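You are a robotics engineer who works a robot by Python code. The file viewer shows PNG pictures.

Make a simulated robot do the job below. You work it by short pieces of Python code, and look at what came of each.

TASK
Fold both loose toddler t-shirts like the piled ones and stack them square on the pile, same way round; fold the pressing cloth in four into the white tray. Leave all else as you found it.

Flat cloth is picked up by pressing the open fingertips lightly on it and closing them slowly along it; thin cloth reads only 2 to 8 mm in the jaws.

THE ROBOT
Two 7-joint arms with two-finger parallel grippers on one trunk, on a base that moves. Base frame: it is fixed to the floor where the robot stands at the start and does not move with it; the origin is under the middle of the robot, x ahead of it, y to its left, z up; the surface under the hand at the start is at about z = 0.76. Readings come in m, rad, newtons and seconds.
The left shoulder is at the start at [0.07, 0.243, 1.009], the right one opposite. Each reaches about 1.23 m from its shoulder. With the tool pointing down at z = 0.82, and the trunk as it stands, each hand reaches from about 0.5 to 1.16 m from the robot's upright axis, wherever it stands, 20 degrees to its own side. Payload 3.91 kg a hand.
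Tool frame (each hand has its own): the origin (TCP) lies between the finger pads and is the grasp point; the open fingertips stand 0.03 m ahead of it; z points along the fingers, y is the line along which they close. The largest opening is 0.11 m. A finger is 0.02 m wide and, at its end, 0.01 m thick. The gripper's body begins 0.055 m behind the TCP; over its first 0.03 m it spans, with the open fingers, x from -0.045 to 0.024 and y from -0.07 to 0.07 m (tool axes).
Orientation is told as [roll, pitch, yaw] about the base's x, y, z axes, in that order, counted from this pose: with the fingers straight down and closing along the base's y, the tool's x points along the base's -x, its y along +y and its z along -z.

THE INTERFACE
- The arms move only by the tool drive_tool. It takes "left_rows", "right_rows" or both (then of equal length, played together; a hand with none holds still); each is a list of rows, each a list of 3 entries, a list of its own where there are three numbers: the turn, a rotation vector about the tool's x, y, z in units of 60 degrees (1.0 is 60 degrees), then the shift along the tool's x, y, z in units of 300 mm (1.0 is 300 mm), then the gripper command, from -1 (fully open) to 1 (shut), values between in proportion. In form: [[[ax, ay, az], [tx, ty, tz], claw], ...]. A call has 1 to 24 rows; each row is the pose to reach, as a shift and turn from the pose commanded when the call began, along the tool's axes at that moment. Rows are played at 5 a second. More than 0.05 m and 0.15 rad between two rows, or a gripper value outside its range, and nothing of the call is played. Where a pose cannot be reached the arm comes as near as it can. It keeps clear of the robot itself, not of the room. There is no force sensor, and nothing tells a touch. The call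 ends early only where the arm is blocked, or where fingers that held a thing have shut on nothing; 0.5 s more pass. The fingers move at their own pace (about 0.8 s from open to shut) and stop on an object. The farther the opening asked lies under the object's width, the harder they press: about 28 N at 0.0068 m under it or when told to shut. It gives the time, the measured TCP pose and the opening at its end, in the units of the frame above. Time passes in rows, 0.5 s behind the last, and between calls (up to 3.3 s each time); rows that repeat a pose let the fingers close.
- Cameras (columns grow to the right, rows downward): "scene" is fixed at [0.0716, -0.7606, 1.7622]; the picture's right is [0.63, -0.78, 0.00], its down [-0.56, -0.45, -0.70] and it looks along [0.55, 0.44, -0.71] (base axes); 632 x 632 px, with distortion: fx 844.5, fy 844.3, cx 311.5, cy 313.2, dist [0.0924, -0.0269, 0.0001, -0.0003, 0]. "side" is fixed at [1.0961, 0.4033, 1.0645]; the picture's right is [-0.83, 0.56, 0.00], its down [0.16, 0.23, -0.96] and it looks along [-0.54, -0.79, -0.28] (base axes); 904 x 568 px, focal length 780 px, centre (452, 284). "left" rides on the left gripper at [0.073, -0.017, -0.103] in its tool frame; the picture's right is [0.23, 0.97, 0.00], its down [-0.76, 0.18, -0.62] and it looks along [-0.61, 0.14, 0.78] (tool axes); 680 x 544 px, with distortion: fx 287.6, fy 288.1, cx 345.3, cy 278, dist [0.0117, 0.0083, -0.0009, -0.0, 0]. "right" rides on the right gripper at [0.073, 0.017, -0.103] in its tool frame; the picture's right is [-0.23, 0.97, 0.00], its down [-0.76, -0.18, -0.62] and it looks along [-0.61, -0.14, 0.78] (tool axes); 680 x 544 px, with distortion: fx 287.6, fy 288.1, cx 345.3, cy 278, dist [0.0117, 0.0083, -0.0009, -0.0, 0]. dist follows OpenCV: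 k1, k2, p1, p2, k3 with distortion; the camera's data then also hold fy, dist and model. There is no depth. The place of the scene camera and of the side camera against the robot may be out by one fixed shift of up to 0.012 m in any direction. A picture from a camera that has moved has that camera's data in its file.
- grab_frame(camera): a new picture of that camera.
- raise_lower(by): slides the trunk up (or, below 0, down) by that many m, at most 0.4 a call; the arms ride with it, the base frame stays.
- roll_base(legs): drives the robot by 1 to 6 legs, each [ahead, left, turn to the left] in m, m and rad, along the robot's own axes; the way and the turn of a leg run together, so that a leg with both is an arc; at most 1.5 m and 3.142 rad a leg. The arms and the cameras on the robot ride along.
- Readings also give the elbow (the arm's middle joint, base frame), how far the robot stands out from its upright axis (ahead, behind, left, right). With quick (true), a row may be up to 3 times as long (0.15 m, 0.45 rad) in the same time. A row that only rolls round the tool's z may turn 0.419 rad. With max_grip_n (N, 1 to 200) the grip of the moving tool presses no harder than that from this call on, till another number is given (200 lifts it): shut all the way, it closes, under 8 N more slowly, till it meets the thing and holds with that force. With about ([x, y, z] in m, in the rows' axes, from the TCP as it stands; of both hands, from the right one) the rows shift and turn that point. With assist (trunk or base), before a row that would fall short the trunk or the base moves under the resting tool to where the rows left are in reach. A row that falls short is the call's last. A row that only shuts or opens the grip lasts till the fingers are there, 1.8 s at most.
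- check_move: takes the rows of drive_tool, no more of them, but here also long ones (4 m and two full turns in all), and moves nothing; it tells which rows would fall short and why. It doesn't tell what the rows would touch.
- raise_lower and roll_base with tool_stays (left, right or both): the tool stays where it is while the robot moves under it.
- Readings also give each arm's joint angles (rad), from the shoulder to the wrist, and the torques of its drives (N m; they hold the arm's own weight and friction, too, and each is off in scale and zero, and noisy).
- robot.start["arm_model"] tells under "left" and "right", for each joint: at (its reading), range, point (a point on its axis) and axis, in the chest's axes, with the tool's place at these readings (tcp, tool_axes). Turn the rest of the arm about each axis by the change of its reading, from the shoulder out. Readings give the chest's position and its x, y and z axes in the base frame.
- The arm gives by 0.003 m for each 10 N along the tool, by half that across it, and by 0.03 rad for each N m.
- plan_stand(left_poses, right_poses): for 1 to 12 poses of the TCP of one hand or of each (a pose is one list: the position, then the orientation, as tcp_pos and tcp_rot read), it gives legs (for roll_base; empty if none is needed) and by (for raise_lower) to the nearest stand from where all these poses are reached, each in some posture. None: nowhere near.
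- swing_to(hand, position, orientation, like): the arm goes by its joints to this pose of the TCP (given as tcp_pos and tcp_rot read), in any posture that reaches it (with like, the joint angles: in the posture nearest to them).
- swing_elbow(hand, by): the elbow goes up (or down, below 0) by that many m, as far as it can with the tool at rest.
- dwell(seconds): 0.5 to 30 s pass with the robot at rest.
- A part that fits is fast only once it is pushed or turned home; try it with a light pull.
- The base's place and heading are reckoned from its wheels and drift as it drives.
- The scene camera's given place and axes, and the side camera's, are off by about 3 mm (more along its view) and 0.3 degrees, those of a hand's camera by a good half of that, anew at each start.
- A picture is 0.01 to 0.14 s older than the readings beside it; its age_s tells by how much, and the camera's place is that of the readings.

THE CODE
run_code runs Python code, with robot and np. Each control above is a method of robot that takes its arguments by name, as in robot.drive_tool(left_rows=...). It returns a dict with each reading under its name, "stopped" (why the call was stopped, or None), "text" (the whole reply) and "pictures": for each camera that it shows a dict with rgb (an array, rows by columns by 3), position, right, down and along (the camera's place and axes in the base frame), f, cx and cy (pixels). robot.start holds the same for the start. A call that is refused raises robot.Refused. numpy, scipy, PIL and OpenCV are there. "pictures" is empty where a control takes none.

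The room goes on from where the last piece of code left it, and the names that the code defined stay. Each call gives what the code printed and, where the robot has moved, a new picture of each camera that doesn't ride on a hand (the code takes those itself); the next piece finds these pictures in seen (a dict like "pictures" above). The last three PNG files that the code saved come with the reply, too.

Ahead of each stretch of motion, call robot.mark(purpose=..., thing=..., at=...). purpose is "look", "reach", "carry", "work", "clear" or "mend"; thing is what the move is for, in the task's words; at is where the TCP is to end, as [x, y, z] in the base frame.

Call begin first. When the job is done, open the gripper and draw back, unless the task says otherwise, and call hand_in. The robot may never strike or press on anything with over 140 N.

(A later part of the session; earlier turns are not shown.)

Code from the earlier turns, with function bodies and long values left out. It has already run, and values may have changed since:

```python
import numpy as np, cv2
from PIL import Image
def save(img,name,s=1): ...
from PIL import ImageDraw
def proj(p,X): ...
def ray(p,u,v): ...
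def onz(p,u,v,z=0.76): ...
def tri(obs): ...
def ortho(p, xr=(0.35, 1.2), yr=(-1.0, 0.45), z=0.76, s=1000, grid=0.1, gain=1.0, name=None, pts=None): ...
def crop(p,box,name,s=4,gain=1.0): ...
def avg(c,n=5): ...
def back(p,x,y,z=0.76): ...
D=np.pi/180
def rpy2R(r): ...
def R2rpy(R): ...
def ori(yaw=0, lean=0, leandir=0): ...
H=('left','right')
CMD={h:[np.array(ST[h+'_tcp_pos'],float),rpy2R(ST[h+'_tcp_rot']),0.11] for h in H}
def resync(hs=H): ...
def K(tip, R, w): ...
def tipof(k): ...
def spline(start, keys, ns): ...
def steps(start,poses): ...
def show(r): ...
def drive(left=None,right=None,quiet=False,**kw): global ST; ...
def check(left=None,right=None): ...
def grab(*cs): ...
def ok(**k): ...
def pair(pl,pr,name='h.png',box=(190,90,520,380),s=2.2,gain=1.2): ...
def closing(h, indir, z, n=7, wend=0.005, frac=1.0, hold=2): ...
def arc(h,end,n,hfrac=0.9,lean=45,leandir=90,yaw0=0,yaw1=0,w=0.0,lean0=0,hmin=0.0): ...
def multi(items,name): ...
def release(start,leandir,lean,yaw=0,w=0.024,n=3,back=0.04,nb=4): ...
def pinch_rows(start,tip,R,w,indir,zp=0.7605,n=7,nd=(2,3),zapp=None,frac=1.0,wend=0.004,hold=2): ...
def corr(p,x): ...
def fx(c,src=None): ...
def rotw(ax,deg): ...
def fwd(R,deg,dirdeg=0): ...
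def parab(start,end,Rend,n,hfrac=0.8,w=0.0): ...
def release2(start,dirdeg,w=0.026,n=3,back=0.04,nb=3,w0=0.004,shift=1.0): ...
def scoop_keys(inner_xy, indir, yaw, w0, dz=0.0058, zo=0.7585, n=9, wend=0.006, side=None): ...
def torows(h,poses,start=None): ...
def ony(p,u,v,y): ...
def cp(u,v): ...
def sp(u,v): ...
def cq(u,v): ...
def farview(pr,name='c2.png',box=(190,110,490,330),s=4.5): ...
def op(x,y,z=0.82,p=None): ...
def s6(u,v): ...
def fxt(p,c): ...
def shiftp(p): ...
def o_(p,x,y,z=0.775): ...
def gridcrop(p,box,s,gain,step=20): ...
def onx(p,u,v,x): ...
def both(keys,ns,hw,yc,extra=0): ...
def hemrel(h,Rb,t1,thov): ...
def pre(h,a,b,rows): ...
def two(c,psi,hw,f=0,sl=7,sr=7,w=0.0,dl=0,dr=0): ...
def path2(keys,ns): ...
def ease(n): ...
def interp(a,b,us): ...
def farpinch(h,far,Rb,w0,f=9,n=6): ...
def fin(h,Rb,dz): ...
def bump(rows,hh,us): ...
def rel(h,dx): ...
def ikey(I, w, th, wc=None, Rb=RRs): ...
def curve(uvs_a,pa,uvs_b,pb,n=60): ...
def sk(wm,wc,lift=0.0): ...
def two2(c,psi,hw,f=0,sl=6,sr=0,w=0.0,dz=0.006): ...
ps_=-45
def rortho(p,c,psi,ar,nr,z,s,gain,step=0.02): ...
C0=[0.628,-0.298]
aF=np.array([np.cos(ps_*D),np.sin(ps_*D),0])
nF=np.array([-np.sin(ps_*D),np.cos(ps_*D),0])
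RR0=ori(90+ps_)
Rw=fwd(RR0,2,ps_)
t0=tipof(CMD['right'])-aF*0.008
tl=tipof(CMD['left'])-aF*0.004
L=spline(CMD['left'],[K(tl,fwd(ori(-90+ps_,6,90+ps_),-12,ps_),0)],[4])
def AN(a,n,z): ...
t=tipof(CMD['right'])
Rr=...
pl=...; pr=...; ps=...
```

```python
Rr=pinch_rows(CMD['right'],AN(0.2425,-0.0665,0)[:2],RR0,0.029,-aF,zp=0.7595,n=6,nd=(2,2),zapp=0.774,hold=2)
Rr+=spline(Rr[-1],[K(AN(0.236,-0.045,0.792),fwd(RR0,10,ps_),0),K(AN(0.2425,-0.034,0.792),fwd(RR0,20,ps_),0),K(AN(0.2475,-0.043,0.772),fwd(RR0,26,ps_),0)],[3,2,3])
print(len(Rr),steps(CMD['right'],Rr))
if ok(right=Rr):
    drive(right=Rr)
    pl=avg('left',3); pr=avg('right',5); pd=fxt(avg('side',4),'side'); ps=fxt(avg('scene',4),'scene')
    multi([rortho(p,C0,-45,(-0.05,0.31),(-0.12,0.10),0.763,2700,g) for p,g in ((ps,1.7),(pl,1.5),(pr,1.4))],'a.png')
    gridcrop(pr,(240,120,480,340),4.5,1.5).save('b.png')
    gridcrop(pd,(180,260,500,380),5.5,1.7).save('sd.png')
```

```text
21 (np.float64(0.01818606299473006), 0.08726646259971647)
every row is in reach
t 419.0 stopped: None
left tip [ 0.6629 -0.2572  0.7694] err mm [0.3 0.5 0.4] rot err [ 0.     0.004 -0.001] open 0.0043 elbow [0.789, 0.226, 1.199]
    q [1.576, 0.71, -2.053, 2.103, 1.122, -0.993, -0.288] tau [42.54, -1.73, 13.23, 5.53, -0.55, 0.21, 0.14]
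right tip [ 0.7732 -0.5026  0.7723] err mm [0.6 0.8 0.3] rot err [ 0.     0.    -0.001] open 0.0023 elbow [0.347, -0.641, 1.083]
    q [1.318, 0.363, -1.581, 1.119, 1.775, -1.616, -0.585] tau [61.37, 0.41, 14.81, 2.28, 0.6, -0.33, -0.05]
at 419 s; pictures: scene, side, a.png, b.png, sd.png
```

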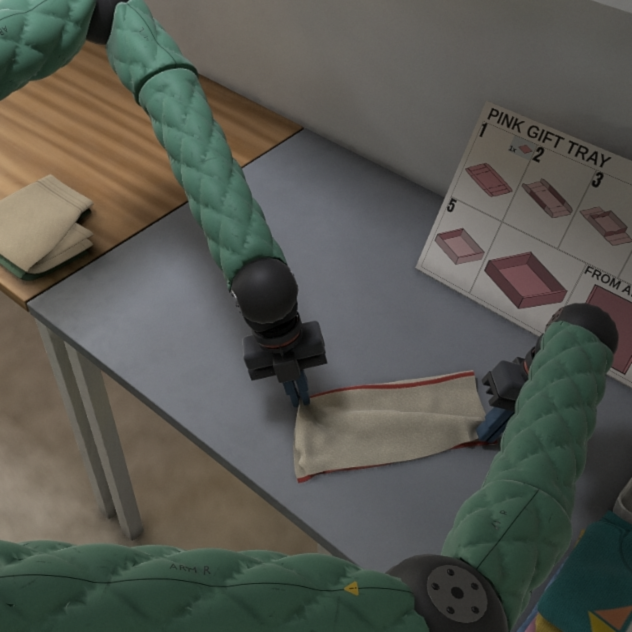

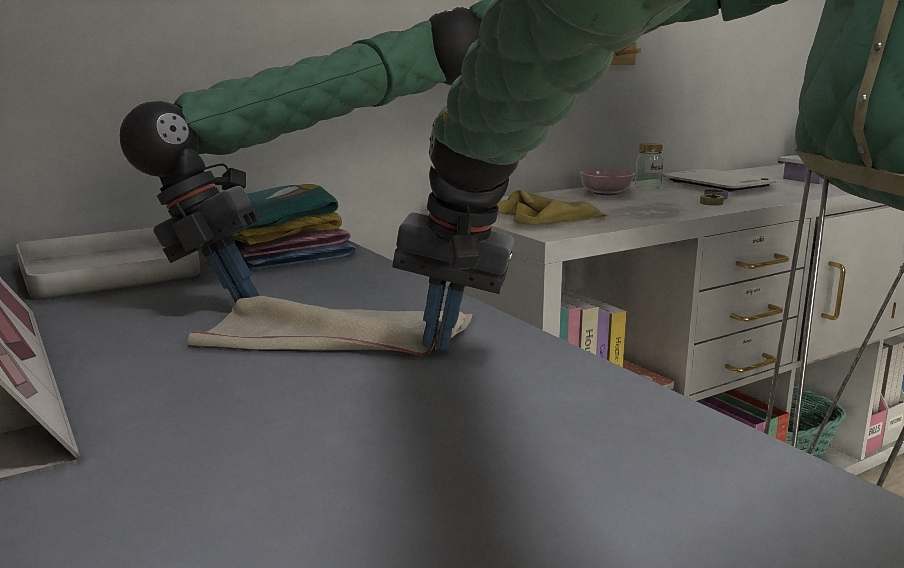

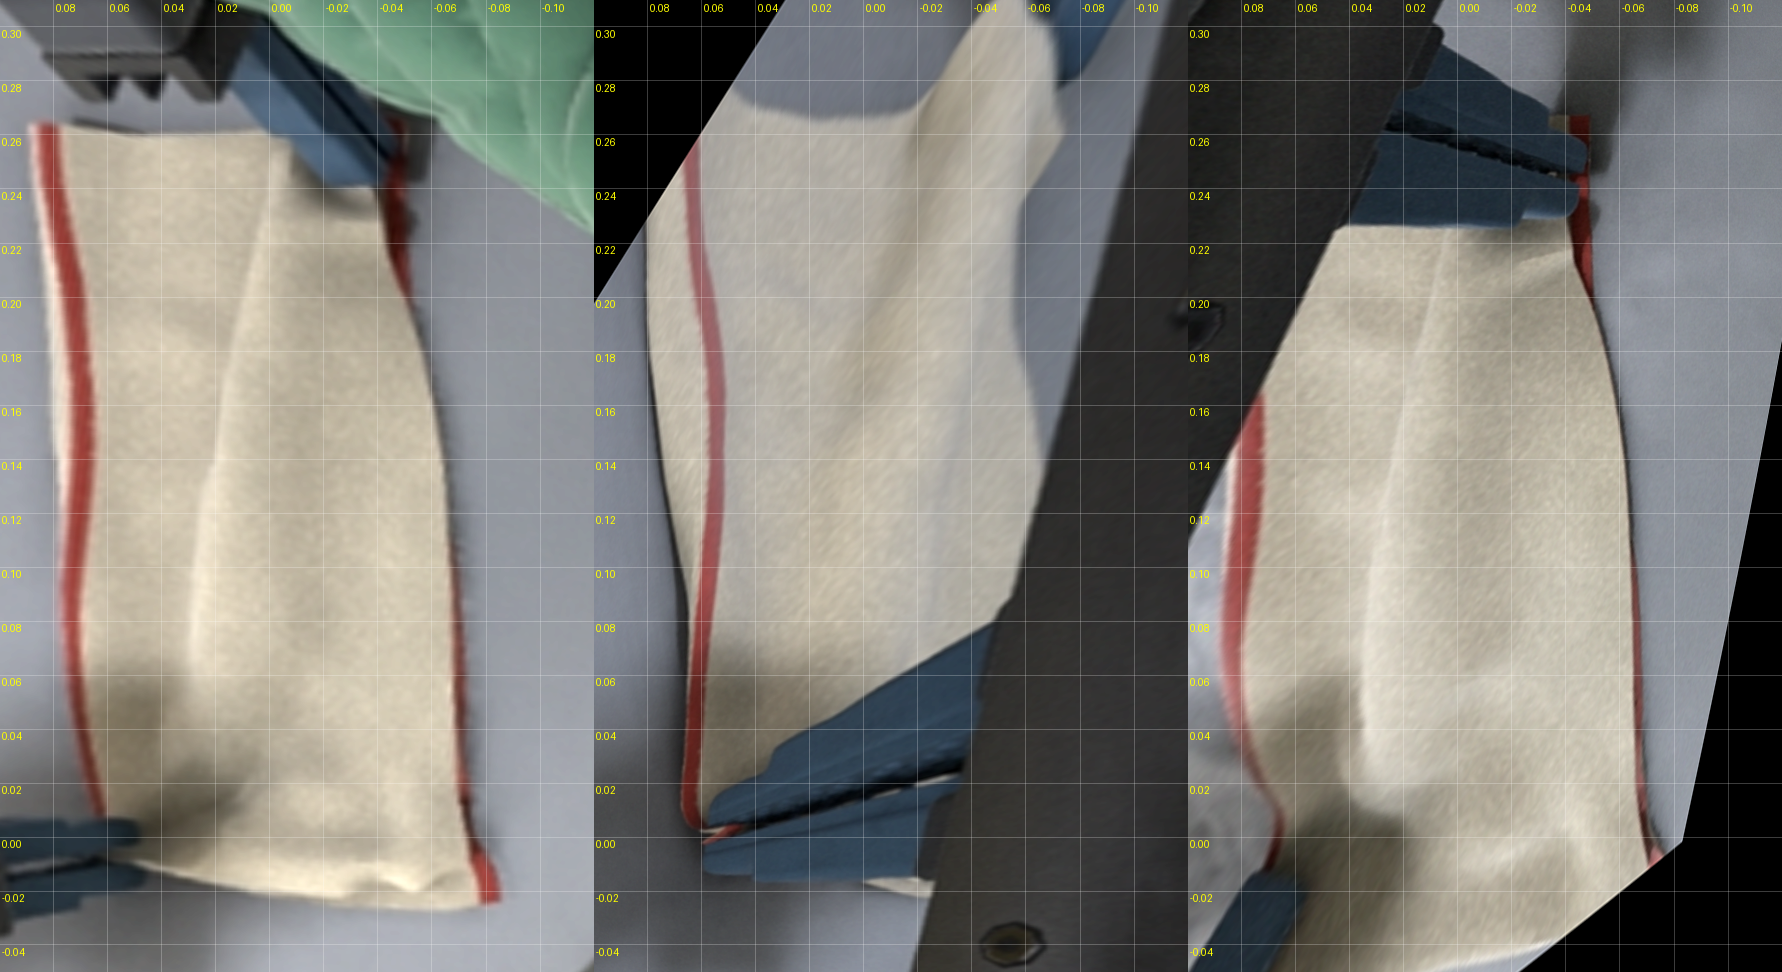

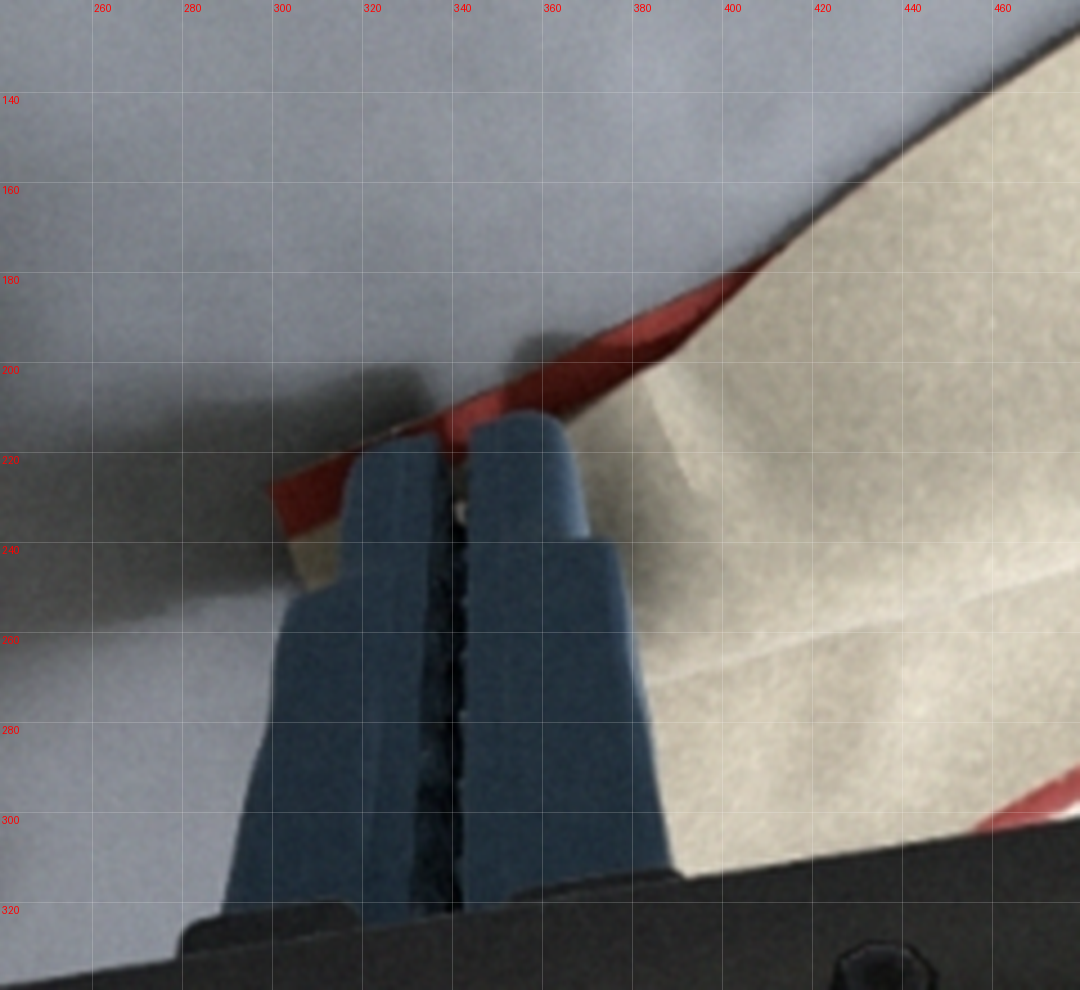

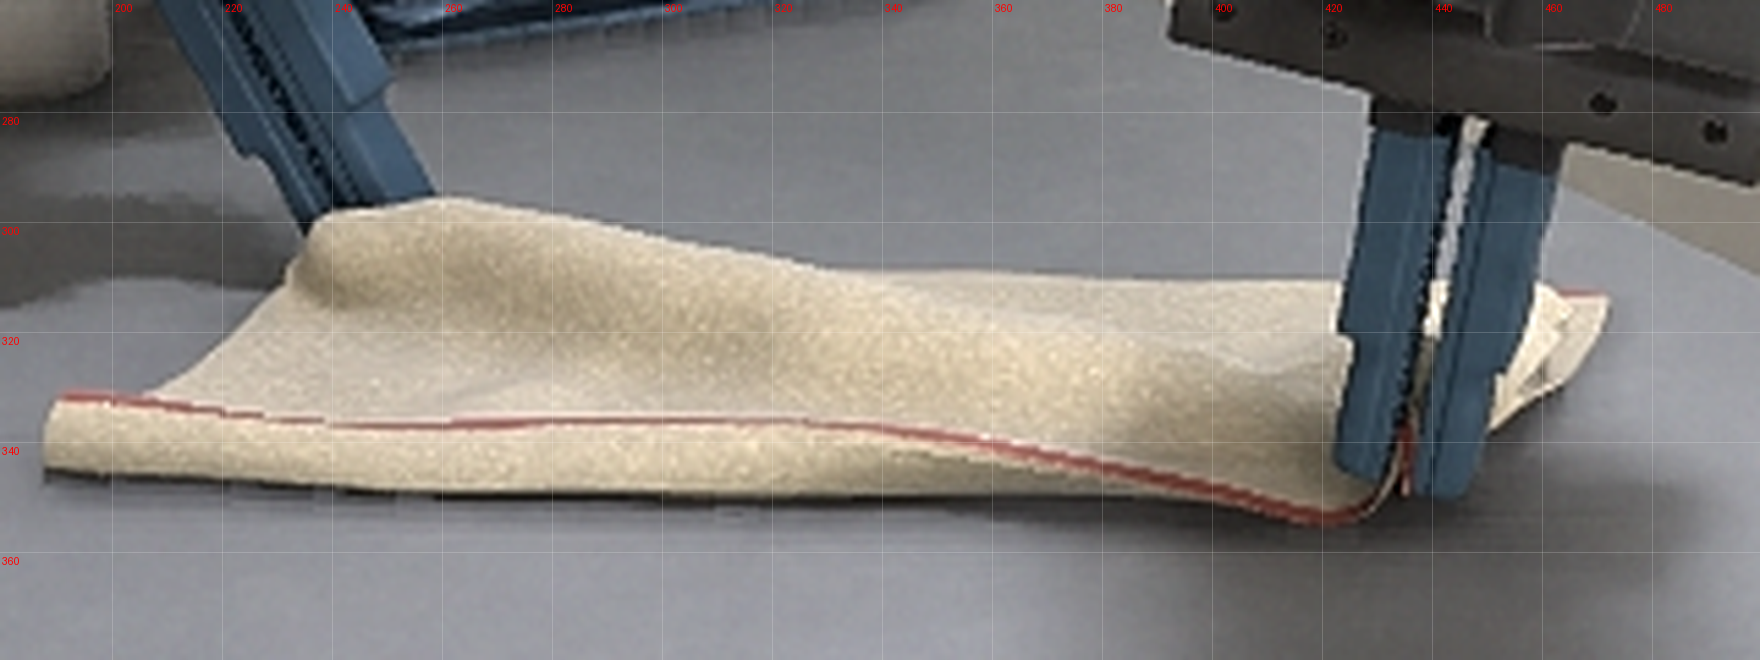

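```python
a=release2(CMD['right'],0,w=0.02,n=2,back=0.0,nb=1,w0=0.002,shift=1.0)[:-1]
t=tipof(a[-1]); R=a[-1][1]
Rr=a+spline(a[-1],[K(t-R[:,2]*0.03,R,0.02),K(AN(0.22,-0.046,0.83),fwd(RR0,14,ps_),0.026),K(AN(0.08,-0.05,0.835),fwd(RR0,-4,ps_),0.036),K(AN(-0.02,-0.05,0.805),fwd(RR0,-16,ps_),0.044)],[3,3,4,5])
tl=tipof(CMD['left'])+aF*0.006; tl[2]=0.817
L=[tuple(CMD['left'])]*8+spline(CMD['left'],[K(tl,fwd(ori(-90+ps_,18,90+ps_),-8,ps_),0)],[6])
print(len(Rr),steps(CMD['right'],Rr))
if ok(left=L,right=Rr):
    robot.mark(purpose='reach',thing='pressing cloth (open corner, both layers)',at=[float(v) for v in Rr[-1][0]])
    drive(left=L,right=Rr)
    pl=avg('left',3); pr=avg('right',5); pd=fxt(avg('side',4),'side'); ps=fxt(avg('scene',4),'scene')
    multi([rortho(p,C0,-45,(-0.05,0.31),(-0.12,0.10),0.763,2700,g) for p,g in ((ps,1.7),(pl,1.5),(pr,1.4))],'a.png')
    multi([gridcrop(pr,(260,130,440,340),4.5,1.5,10),gridcrop(pl,(250,160,400,340),5.25,1.5,10)],'b.png')
    gridcrop(pd,(180,260,500,380),5.5,1.7).save('sd.png')
```

```text
18 (np.float64(0.043848104986610174), 0.0785398163397449)
every row is in reach
t 423.2 stopped: None
left tip [ 0.6679 -0.2622  0.8173] err mm [ 1.1 -0.2  0.3] rot err [0.001 0.002 0.003] open 0.0041 elbow [0.783, 0.268, 1.211]
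    q [1.604, 0.791, -1.99, 2.077, 1.422, -0.873, -0.534] tau [41.89, -1.74, 14.18, 4.87, -0.38, 0.39, 0.15]
right tip [ 0.5793 -0.3189  0.8058] err mm [0.8 0.4 0.8] rot err [ 0.     0.    -0.003] open 0.0423 elbow [0.284, -0.698, 1.12]
    q [1.396, 0.524, -1.794, 2.149, 0.997, -1.497, 0.375] tau [46.23, 1.05, 15.21, 4.34, 0.11, -0.05, -0.12]
at 423 s; pictures: scene, side, a.png, b.png, sd.png
```

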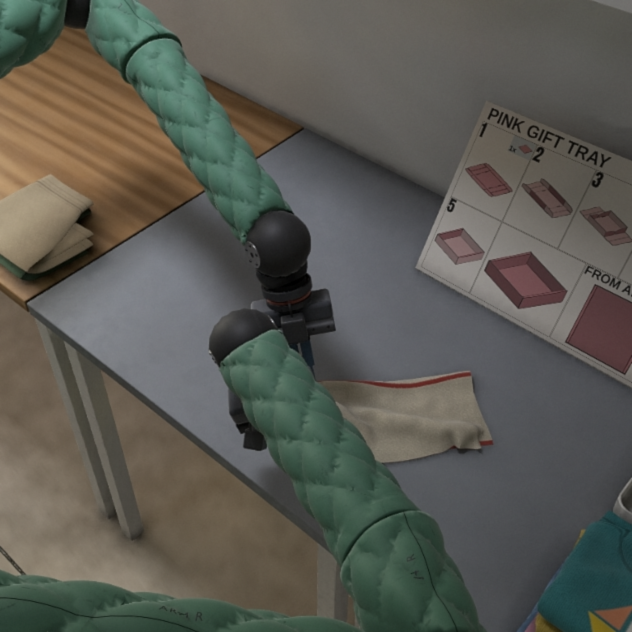

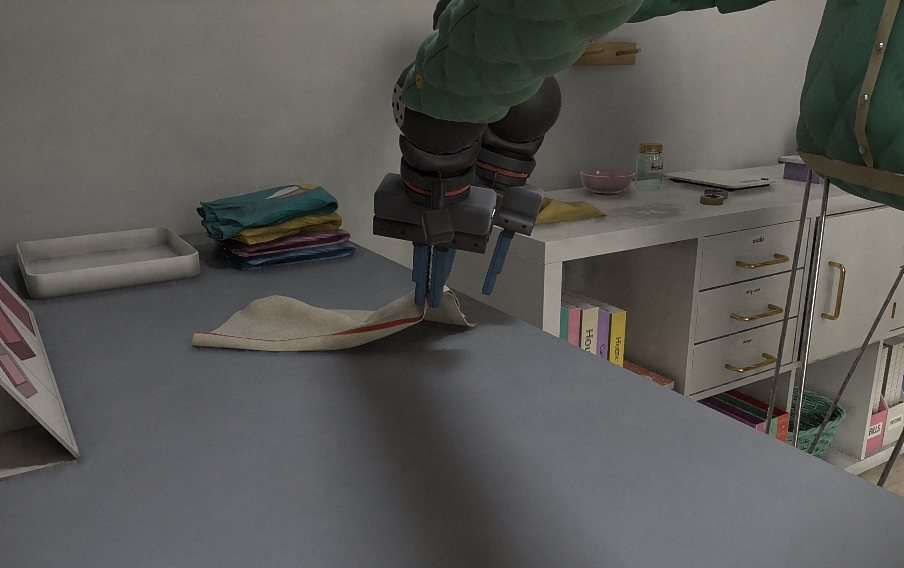

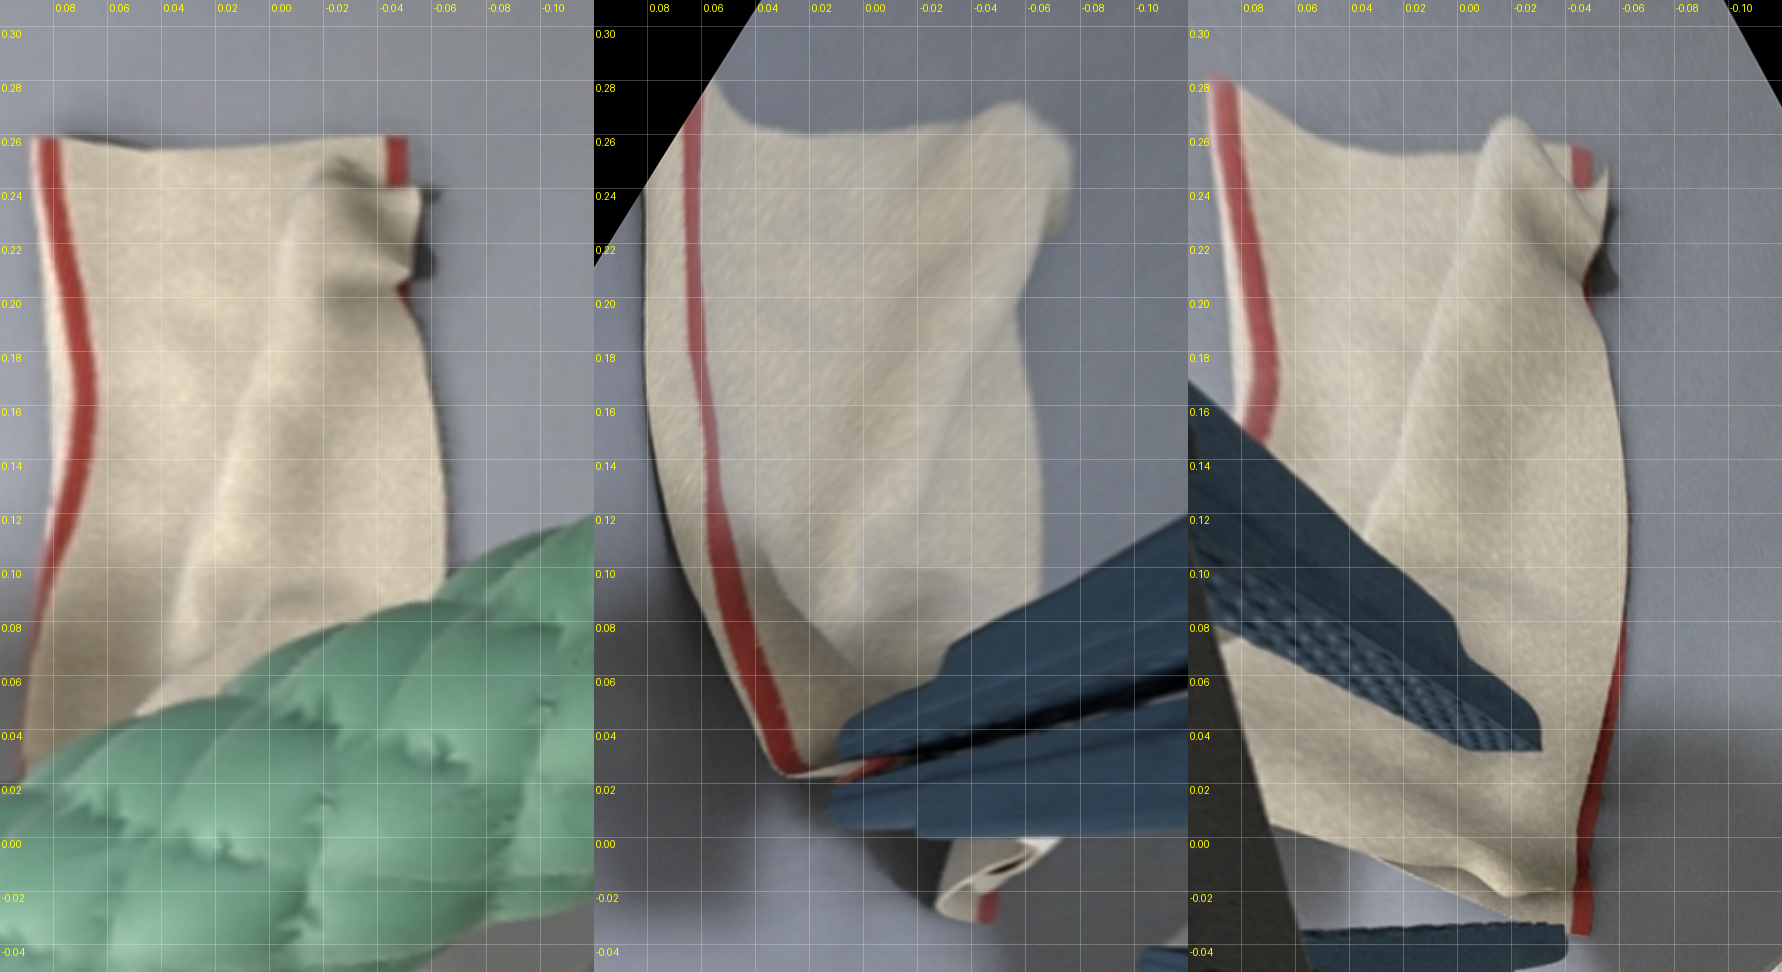

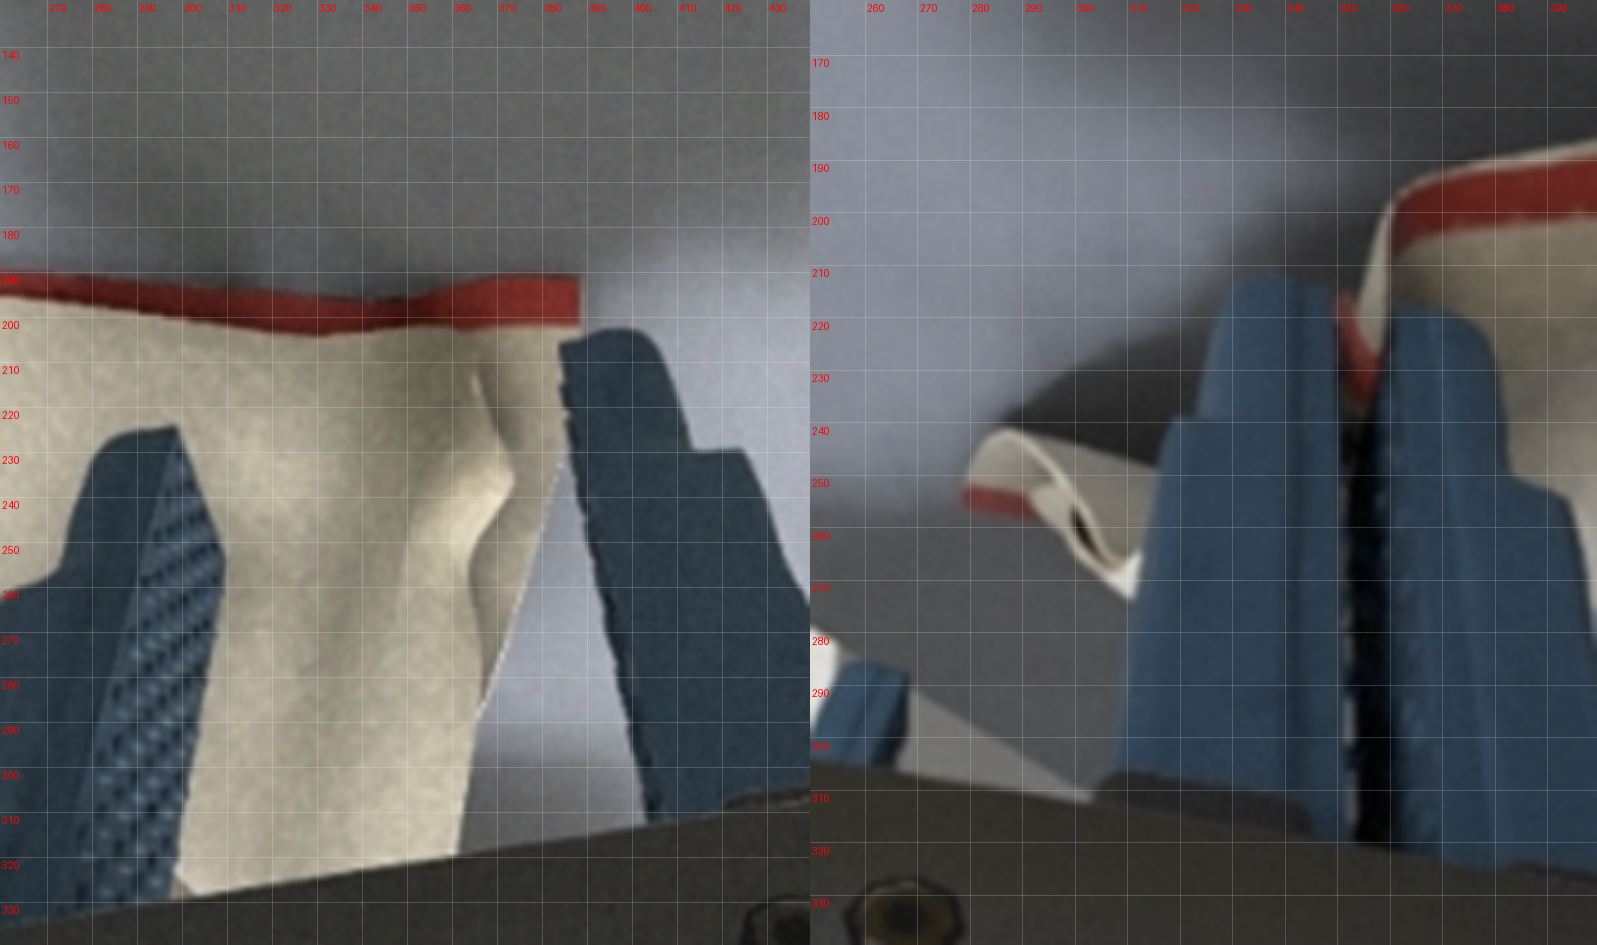

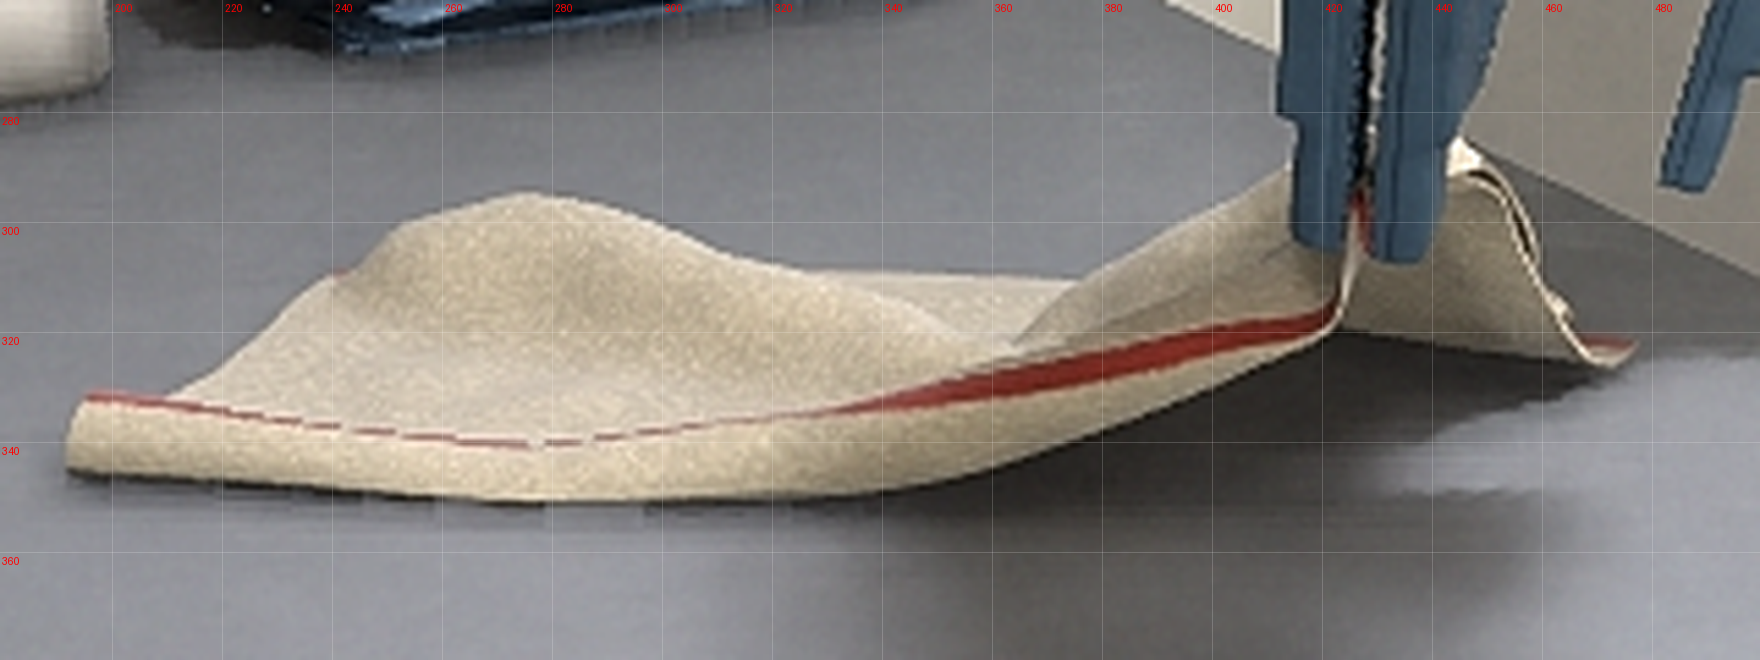

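```python
pl,pr=avg('left'),avg('right'); pd=fxt(avg('side'),'side'); ps=fxt(avg('scene'),'scene')
multi([gridcrop(pl,(180,130,460,400),3,1.2),gridcrop(pr,(260,90,540,360),3,1.2)],'a.png')
gridcrop(pd,(330,200,620,400),4,1.2).save('b.png')
save(ps['rgb'],'c.png',1.5)
for h in H: print(h,tipof(CMD[h]),CMD[h][2])
```

```text
left [ 0.66689087 -0.26193755  0.817     ] 0.0
right [ 0.57850253 -0.3192132   0.805     ] 0.044
at 423 s; pictures: a.png, b.png, c.png
```

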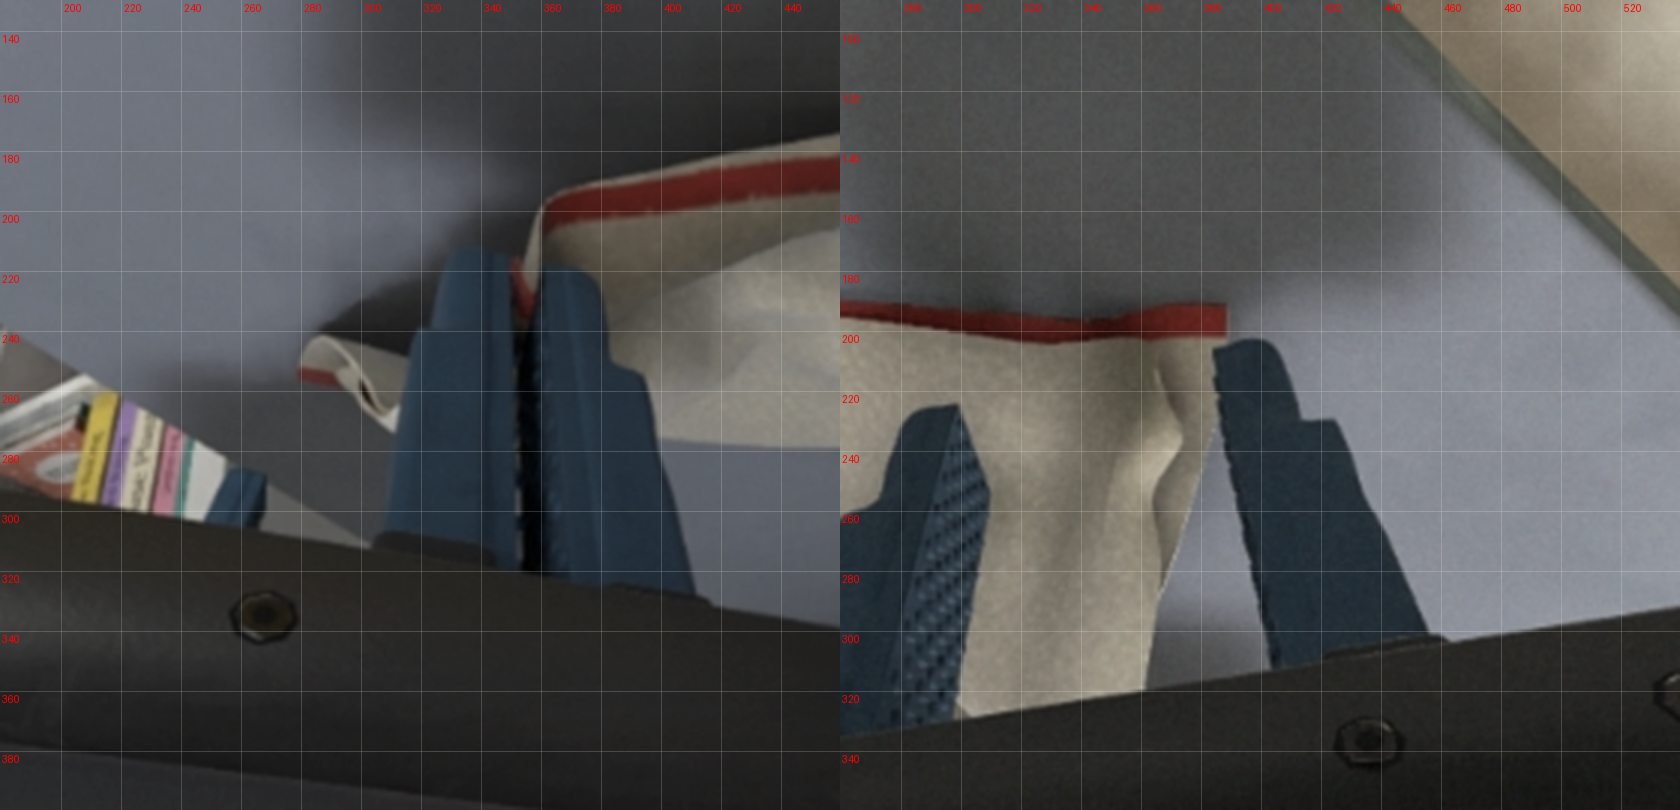

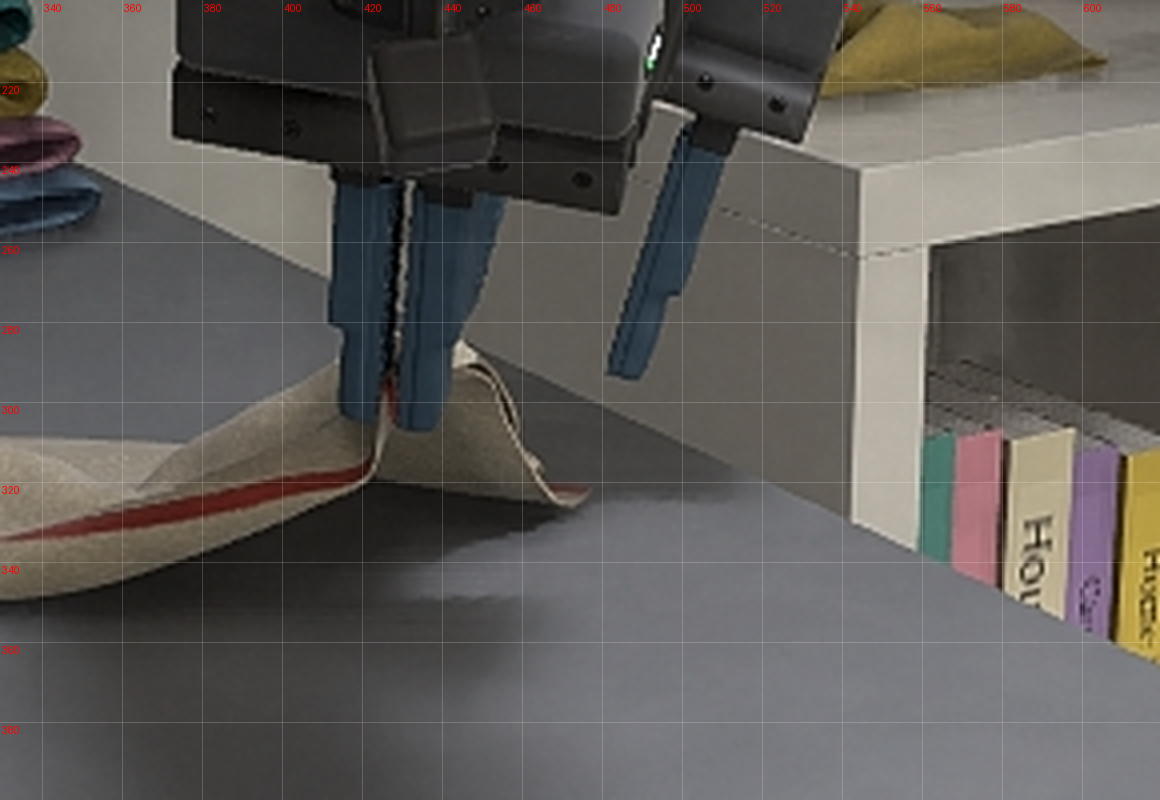

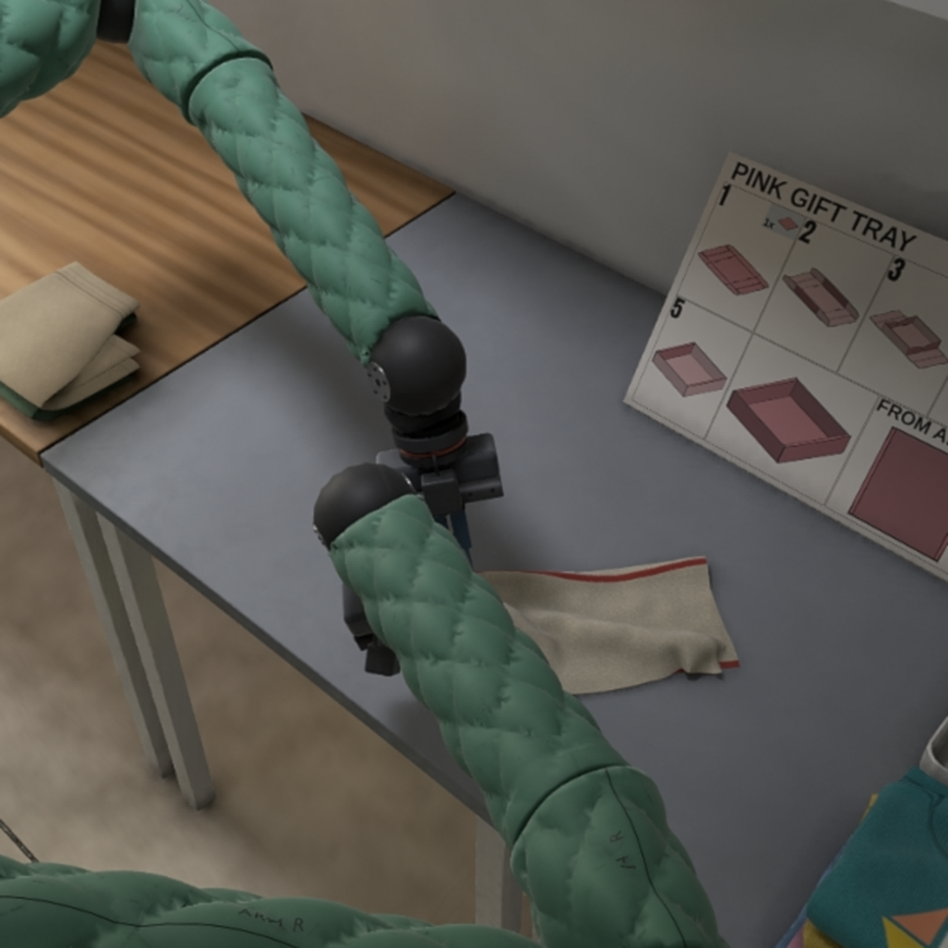

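```python
multi([gridcrop(pl,(268,228,328,288),12,1.4,10),gridcrop(pr,(335,180,405,330),6,1.4,10)],'a.png')
gridcrop(pd,(420,270,490,340),13,1.4,10).save('b.png')
def an(X): X=np.asarray(X); d=X-np.array([C0[0],C0[1],0]); return np.array([d@aF,d@nF,X[2]]).round(4)
X,e=tri([(pr,388,191),(pl,278,253),(pd,477,322)]); print(an(X),e)
for p in (pl,pr,pd): print(an(p['position']))
```

```text
[-0.0335 -0.0473  0.761 ] [0.0023052817459333834, 0.0012259395274147275, 0.001635385858054392]
[-0.0288  0.1636  0.9185]
[-0.0735 -0.1203  0.9289]
[-0.1656  0.8135  1.0621]
at 423 s; pictures: a.png, b.png
```

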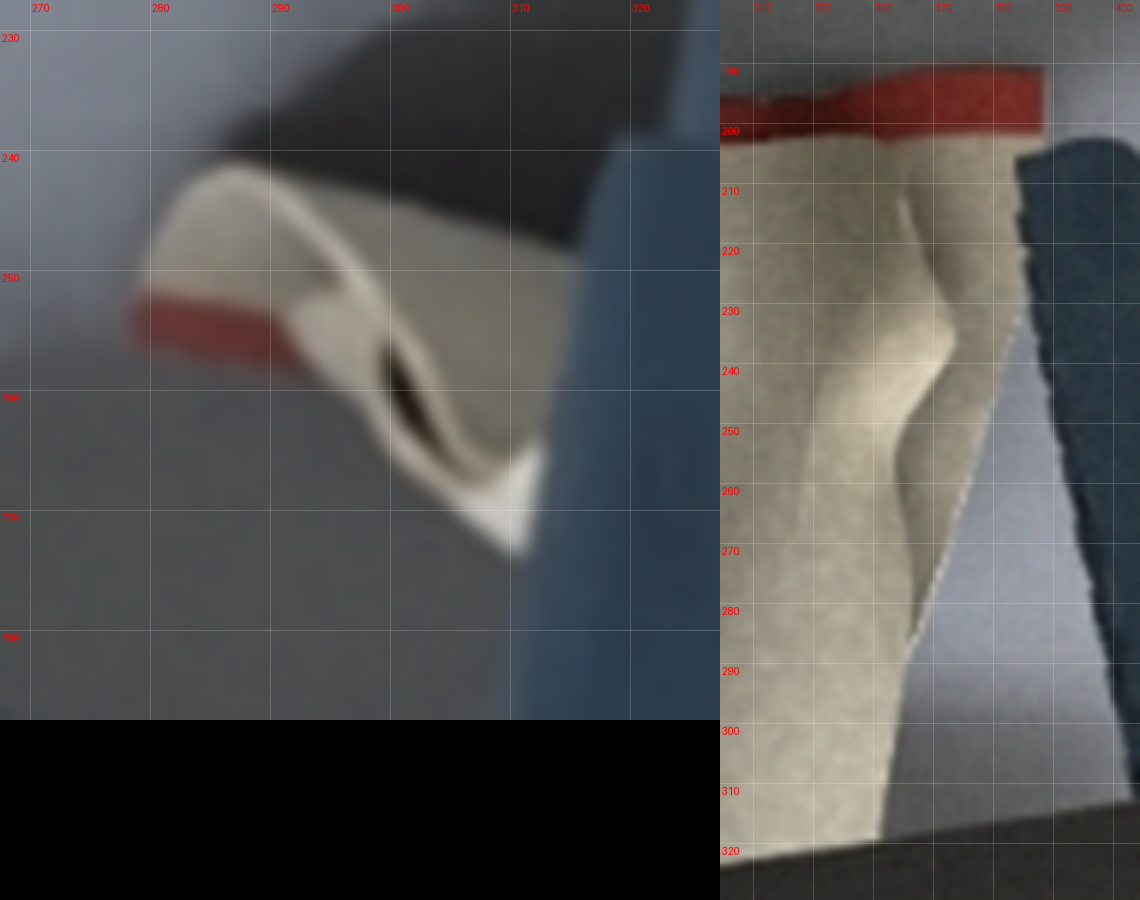

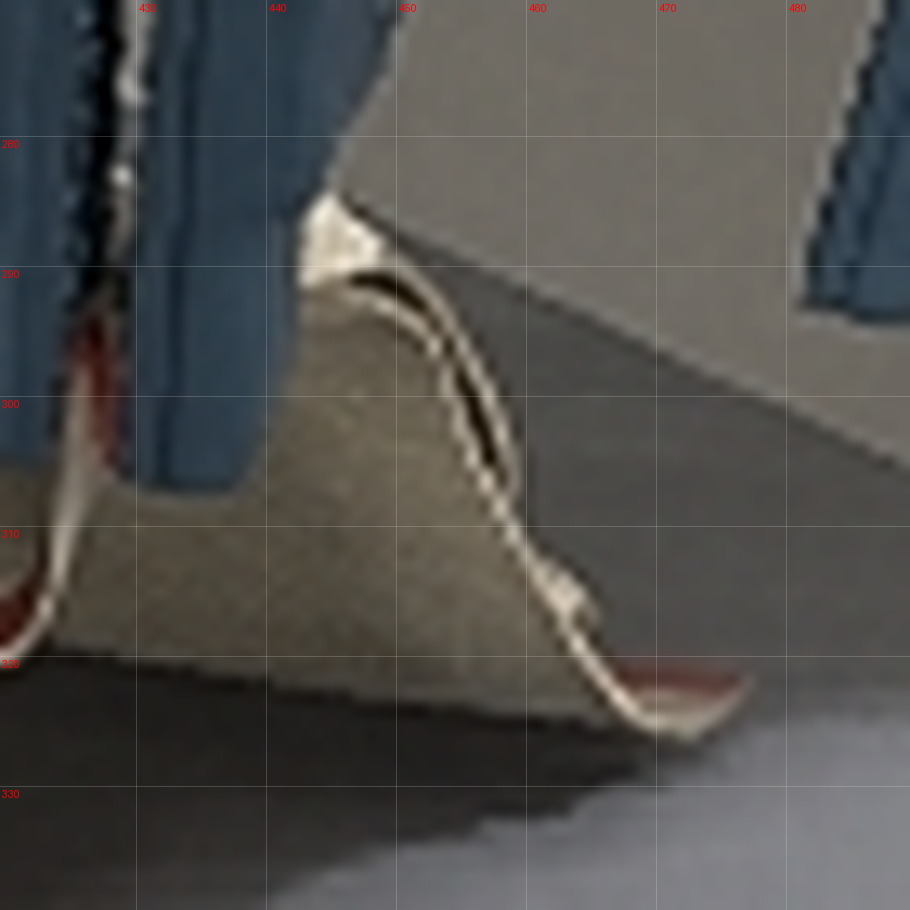

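```python
print('red, side')
red=curve([(388,191),(388,202),(385,230),(380,245),(375,262),(370,277),(365,290),(363,305),(361,319)],pr,[(477,322),(473,326),(468,325),(464,319),(460,312),(457,306),(453,297),(449,293),(443,291)],pd)
for X in red: print(an(X))
print('red, left')
red2=curve([(388,191),(388,202),(385,230),(380,245),(375,262),(370,277),(365,290),(363,305),(361,319)],pr,[(278,256),(279,250),(283,244),(287,241.5),(292,245),(297,251),(302,258),(306,265),(309,267)],pl)
for X in red2: print(an(X))
print('plain')
pla=curve([(364,208),(366,216),(370,228),(373,235),(368,245),(364,255),(365,270),(366,283)],pr,[(294,258),(291,254),(294,252),(298,254),(298,260),(300,265),(305,269),(311,273)],pl)
for X in pla: print(an(X))
```

```text
red, side
[388. 191.] [ 0.5702 -0.3076  0.7616] 0.0019 [477. 322.]
[388. 202.] [ 0.5742 -0.3032  0.7638] 0.0011 [477. 322.]
[385. 230.] [ 0.5896 -0.2923  0.7655] 0.0 [473. 326.]
[380. 245.] [ 0.5988 -0.2889  0.7697] 0.0001 [468. 325.]
[375. 262.] [ 0.6062 -0.2856  0.7785] 0.0 [464. 319.]
[370. 277.] [ 0.6124 -0.2833  0.7869] 0.0001 [461. 314.]
[365. 290.] [ 0.6175 -0.2819  0.7947] 0.0001 [458. 308.]
[363. 305.] [ 0.623  -0.2779  0.802 ] 0.0 [456. 304.]
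[361. 319.] [ 0.6282 -0.2741  0.8086] 0.0002 [454. 300.]
[-0.0341 -0.0477  0.7616]
[-0.0344 -0.0417  0.7638]
[-0.0312 -0.0231  0.7655]
[-0.0271 -0.0142  0.7697]
[-0.0241 -0.0067  0.7785]
[-2.140e-02 -6.000e-04  7.869e-01]
[-0.0189  0.0039  0.7947]
[-0.0177  0.0107  0.802 ]
[-0.0168  0.0171  0.8086]
red, left
[388. 191.] [ 0.5717 -0.307   0.7573] 0.0016 [279. 250.]
[388. 202.] [ 0.5756 -0.3033  0.7614] 0.0016 [279. 250.]
[385. 230.] [ 0.5861 -0.2944  0.7721] 0.0007 [279. 250.]
[380. 245.] [ 0.5961 -0.2899  0.7735] 0.0 [284. 244.]
[375. 262.] [ 0.6053 -0.286   0.7797] 0.0 [289. 243.]
[370. 277.] [ 0.6118 -0.2835  0.7876] 0.0001 [293. 246.]
[365. 290.] [ 0.6171 -0.2821  0.7952] 0.0001 [297. 251.]
[363. 305.] [ 0.6224 -0.2782  0.8026] 0.0 [299. 254.]
[361. 319.] [ 0.6274 -0.2746  0.8095] 0.0 [301. 257.]
[-0.0334 -0.0462  0.7573]
[-0.0333 -0.0408  0.7614]
[-0.0322 -0.0271  0.7721]
[-0.0283 -0.0168  0.7735]
[-0.0245 -0.0076  0.7797]
[-0.0217 -0.0012  0.7876]
[-0.019   0.0035  0.7952]
[-0.018   0.0101  0.8026]
[-0.017   0.0161  0.8095]
plain
[364. 208.] [ 0.5862 -0.3121  0.7641] 0.0 [293. 252.]
[366. 216.] [ 0.5876 -0.3084  0.7683] 0.0 [291. 254.]
[370. 228.] [ 0.591  -0.303   0.7729] 0.001 [291. 254.]
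[373. 235.] [ 0.593  -0.2996  0.7754] 0.0019 [291. 254.]
[368. 245.] [ 0.5974 -0.2974  0.7795] 0.0001 [291. 254.]
[364. 255.] [ 0.6012 -0.2962  0.7853] 0.0 [293. 257.]
[365. 270.] [ 0.6064 -0.2904  0.791 ] 0.0 [293. 257.]
[366. 283.] [ 0.6132 -0.2845  0.7933] 0.0 [295. 253.]
[-0.0196 -0.0395  0.7641]
[-0.0212 -0.0359  0.7683]
[-0.0226 -0.0296  0.7729]
[-0.0236 -0.0259  0.7754]
[-0.0221 -0.0212  0.7795]
[-0.0202 -0.0176  0.7853]
[-0.0206 -0.0099  0.791 ]
[-0.0201 -0.0009  0.7933]
at 423 s; pictures: none, as the robot has not moved
```

```python
def RS(th,sr): return fwd(ori(45,sr,-135),-th,-45)
def by_outer(Po,R,w,wc=None):
    y=R[:,1]*np.sign(R[:,1]@aF)      # from the outer pad to the inner pad
    return K(np.array(Po)+y*w/2,R,w if wc is None else wc)
def by_inner(Pi,R,w,wc=None):
    y=R[:,1]*np.sign(R[:,1]@aF)
    return K(np.array(Pi)-y*w/2,R,w if wc is None else wc)
def lowest(k,w=None):
    w=k[2] if w is None else w; t=tipof(k); R=k[1]
    pts=[t+R@np.array([sx*0.01,sy*(w/2+0.01),0]) for sx in(-1,1) for sy in(-1,1)]
    body=[t+R@np.array([x,y,z]) for x in(-0.045,0.024) for y in(-0.07,0.07) for z in(-0.085,-0.115)]
    return round(min(p[2] for p in pts),4),round(min(p[2] for p in body),4)
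Rs=RS(38,12)
k1=by_outer(AN(-0.048,-0.018,0.776),Rs,0.05)
print(an(tipof(k1)),lowest(k1),an(tipof(k1)+Rs[:,1]*0.025),an(tipof(k1)-Rs[:,1]*0.025))
rr=interp(CMD['right'],k1,ease(6))
kl=K(tipof(CMD['left'])+[0,0,0.008],CMD['left'][1],0)
ll=interp(CMD['left'],kl,ease(6))
print(steps(CMD['right'],rr)); 
for k in rr: 
    y=k[1][:,1]*np.sign(k[1][:,1]@aF); print(an(tipof(k)+y*k[2]/2),an(tipof(k)-y*k[2]/2))
print(ok(left=ll,right=rr))
print(an(tipof(CMD['left'])))
```

```text
[-0.0283 -0.018   0.7914] (np.float64(0.7682), np.float64(0.8099)) [-0.048 -0.018  0.776] [-0.0086 -0.018   0.8068]
(np.float64(0.00797143718694311), 0.09382246609718681)
[ 3.000e-04 -4.650e-02  8.106e-01] [-0.0421 -0.0467  0.7965]
[-0.0012 -0.0407  0.8098] [-0.0435 -0.0411  0.7925]
[-0.0032 -0.0338  0.8089] [-0.0451 -0.0342  0.7875]
[-0.0054 -0.0269  0.808 ] [-0.0465 -0.0273  0.7826]
[-0.0074 -0.0213  0.8072] [-0.0475 -0.0215  0.7785]
[-0.0086 -0.018   0.8068] [-0.048 -0.018  0.776]
every row is in reach
True
[0.002 0.053 0.817]
at 423 s; pictures: scene, side
```

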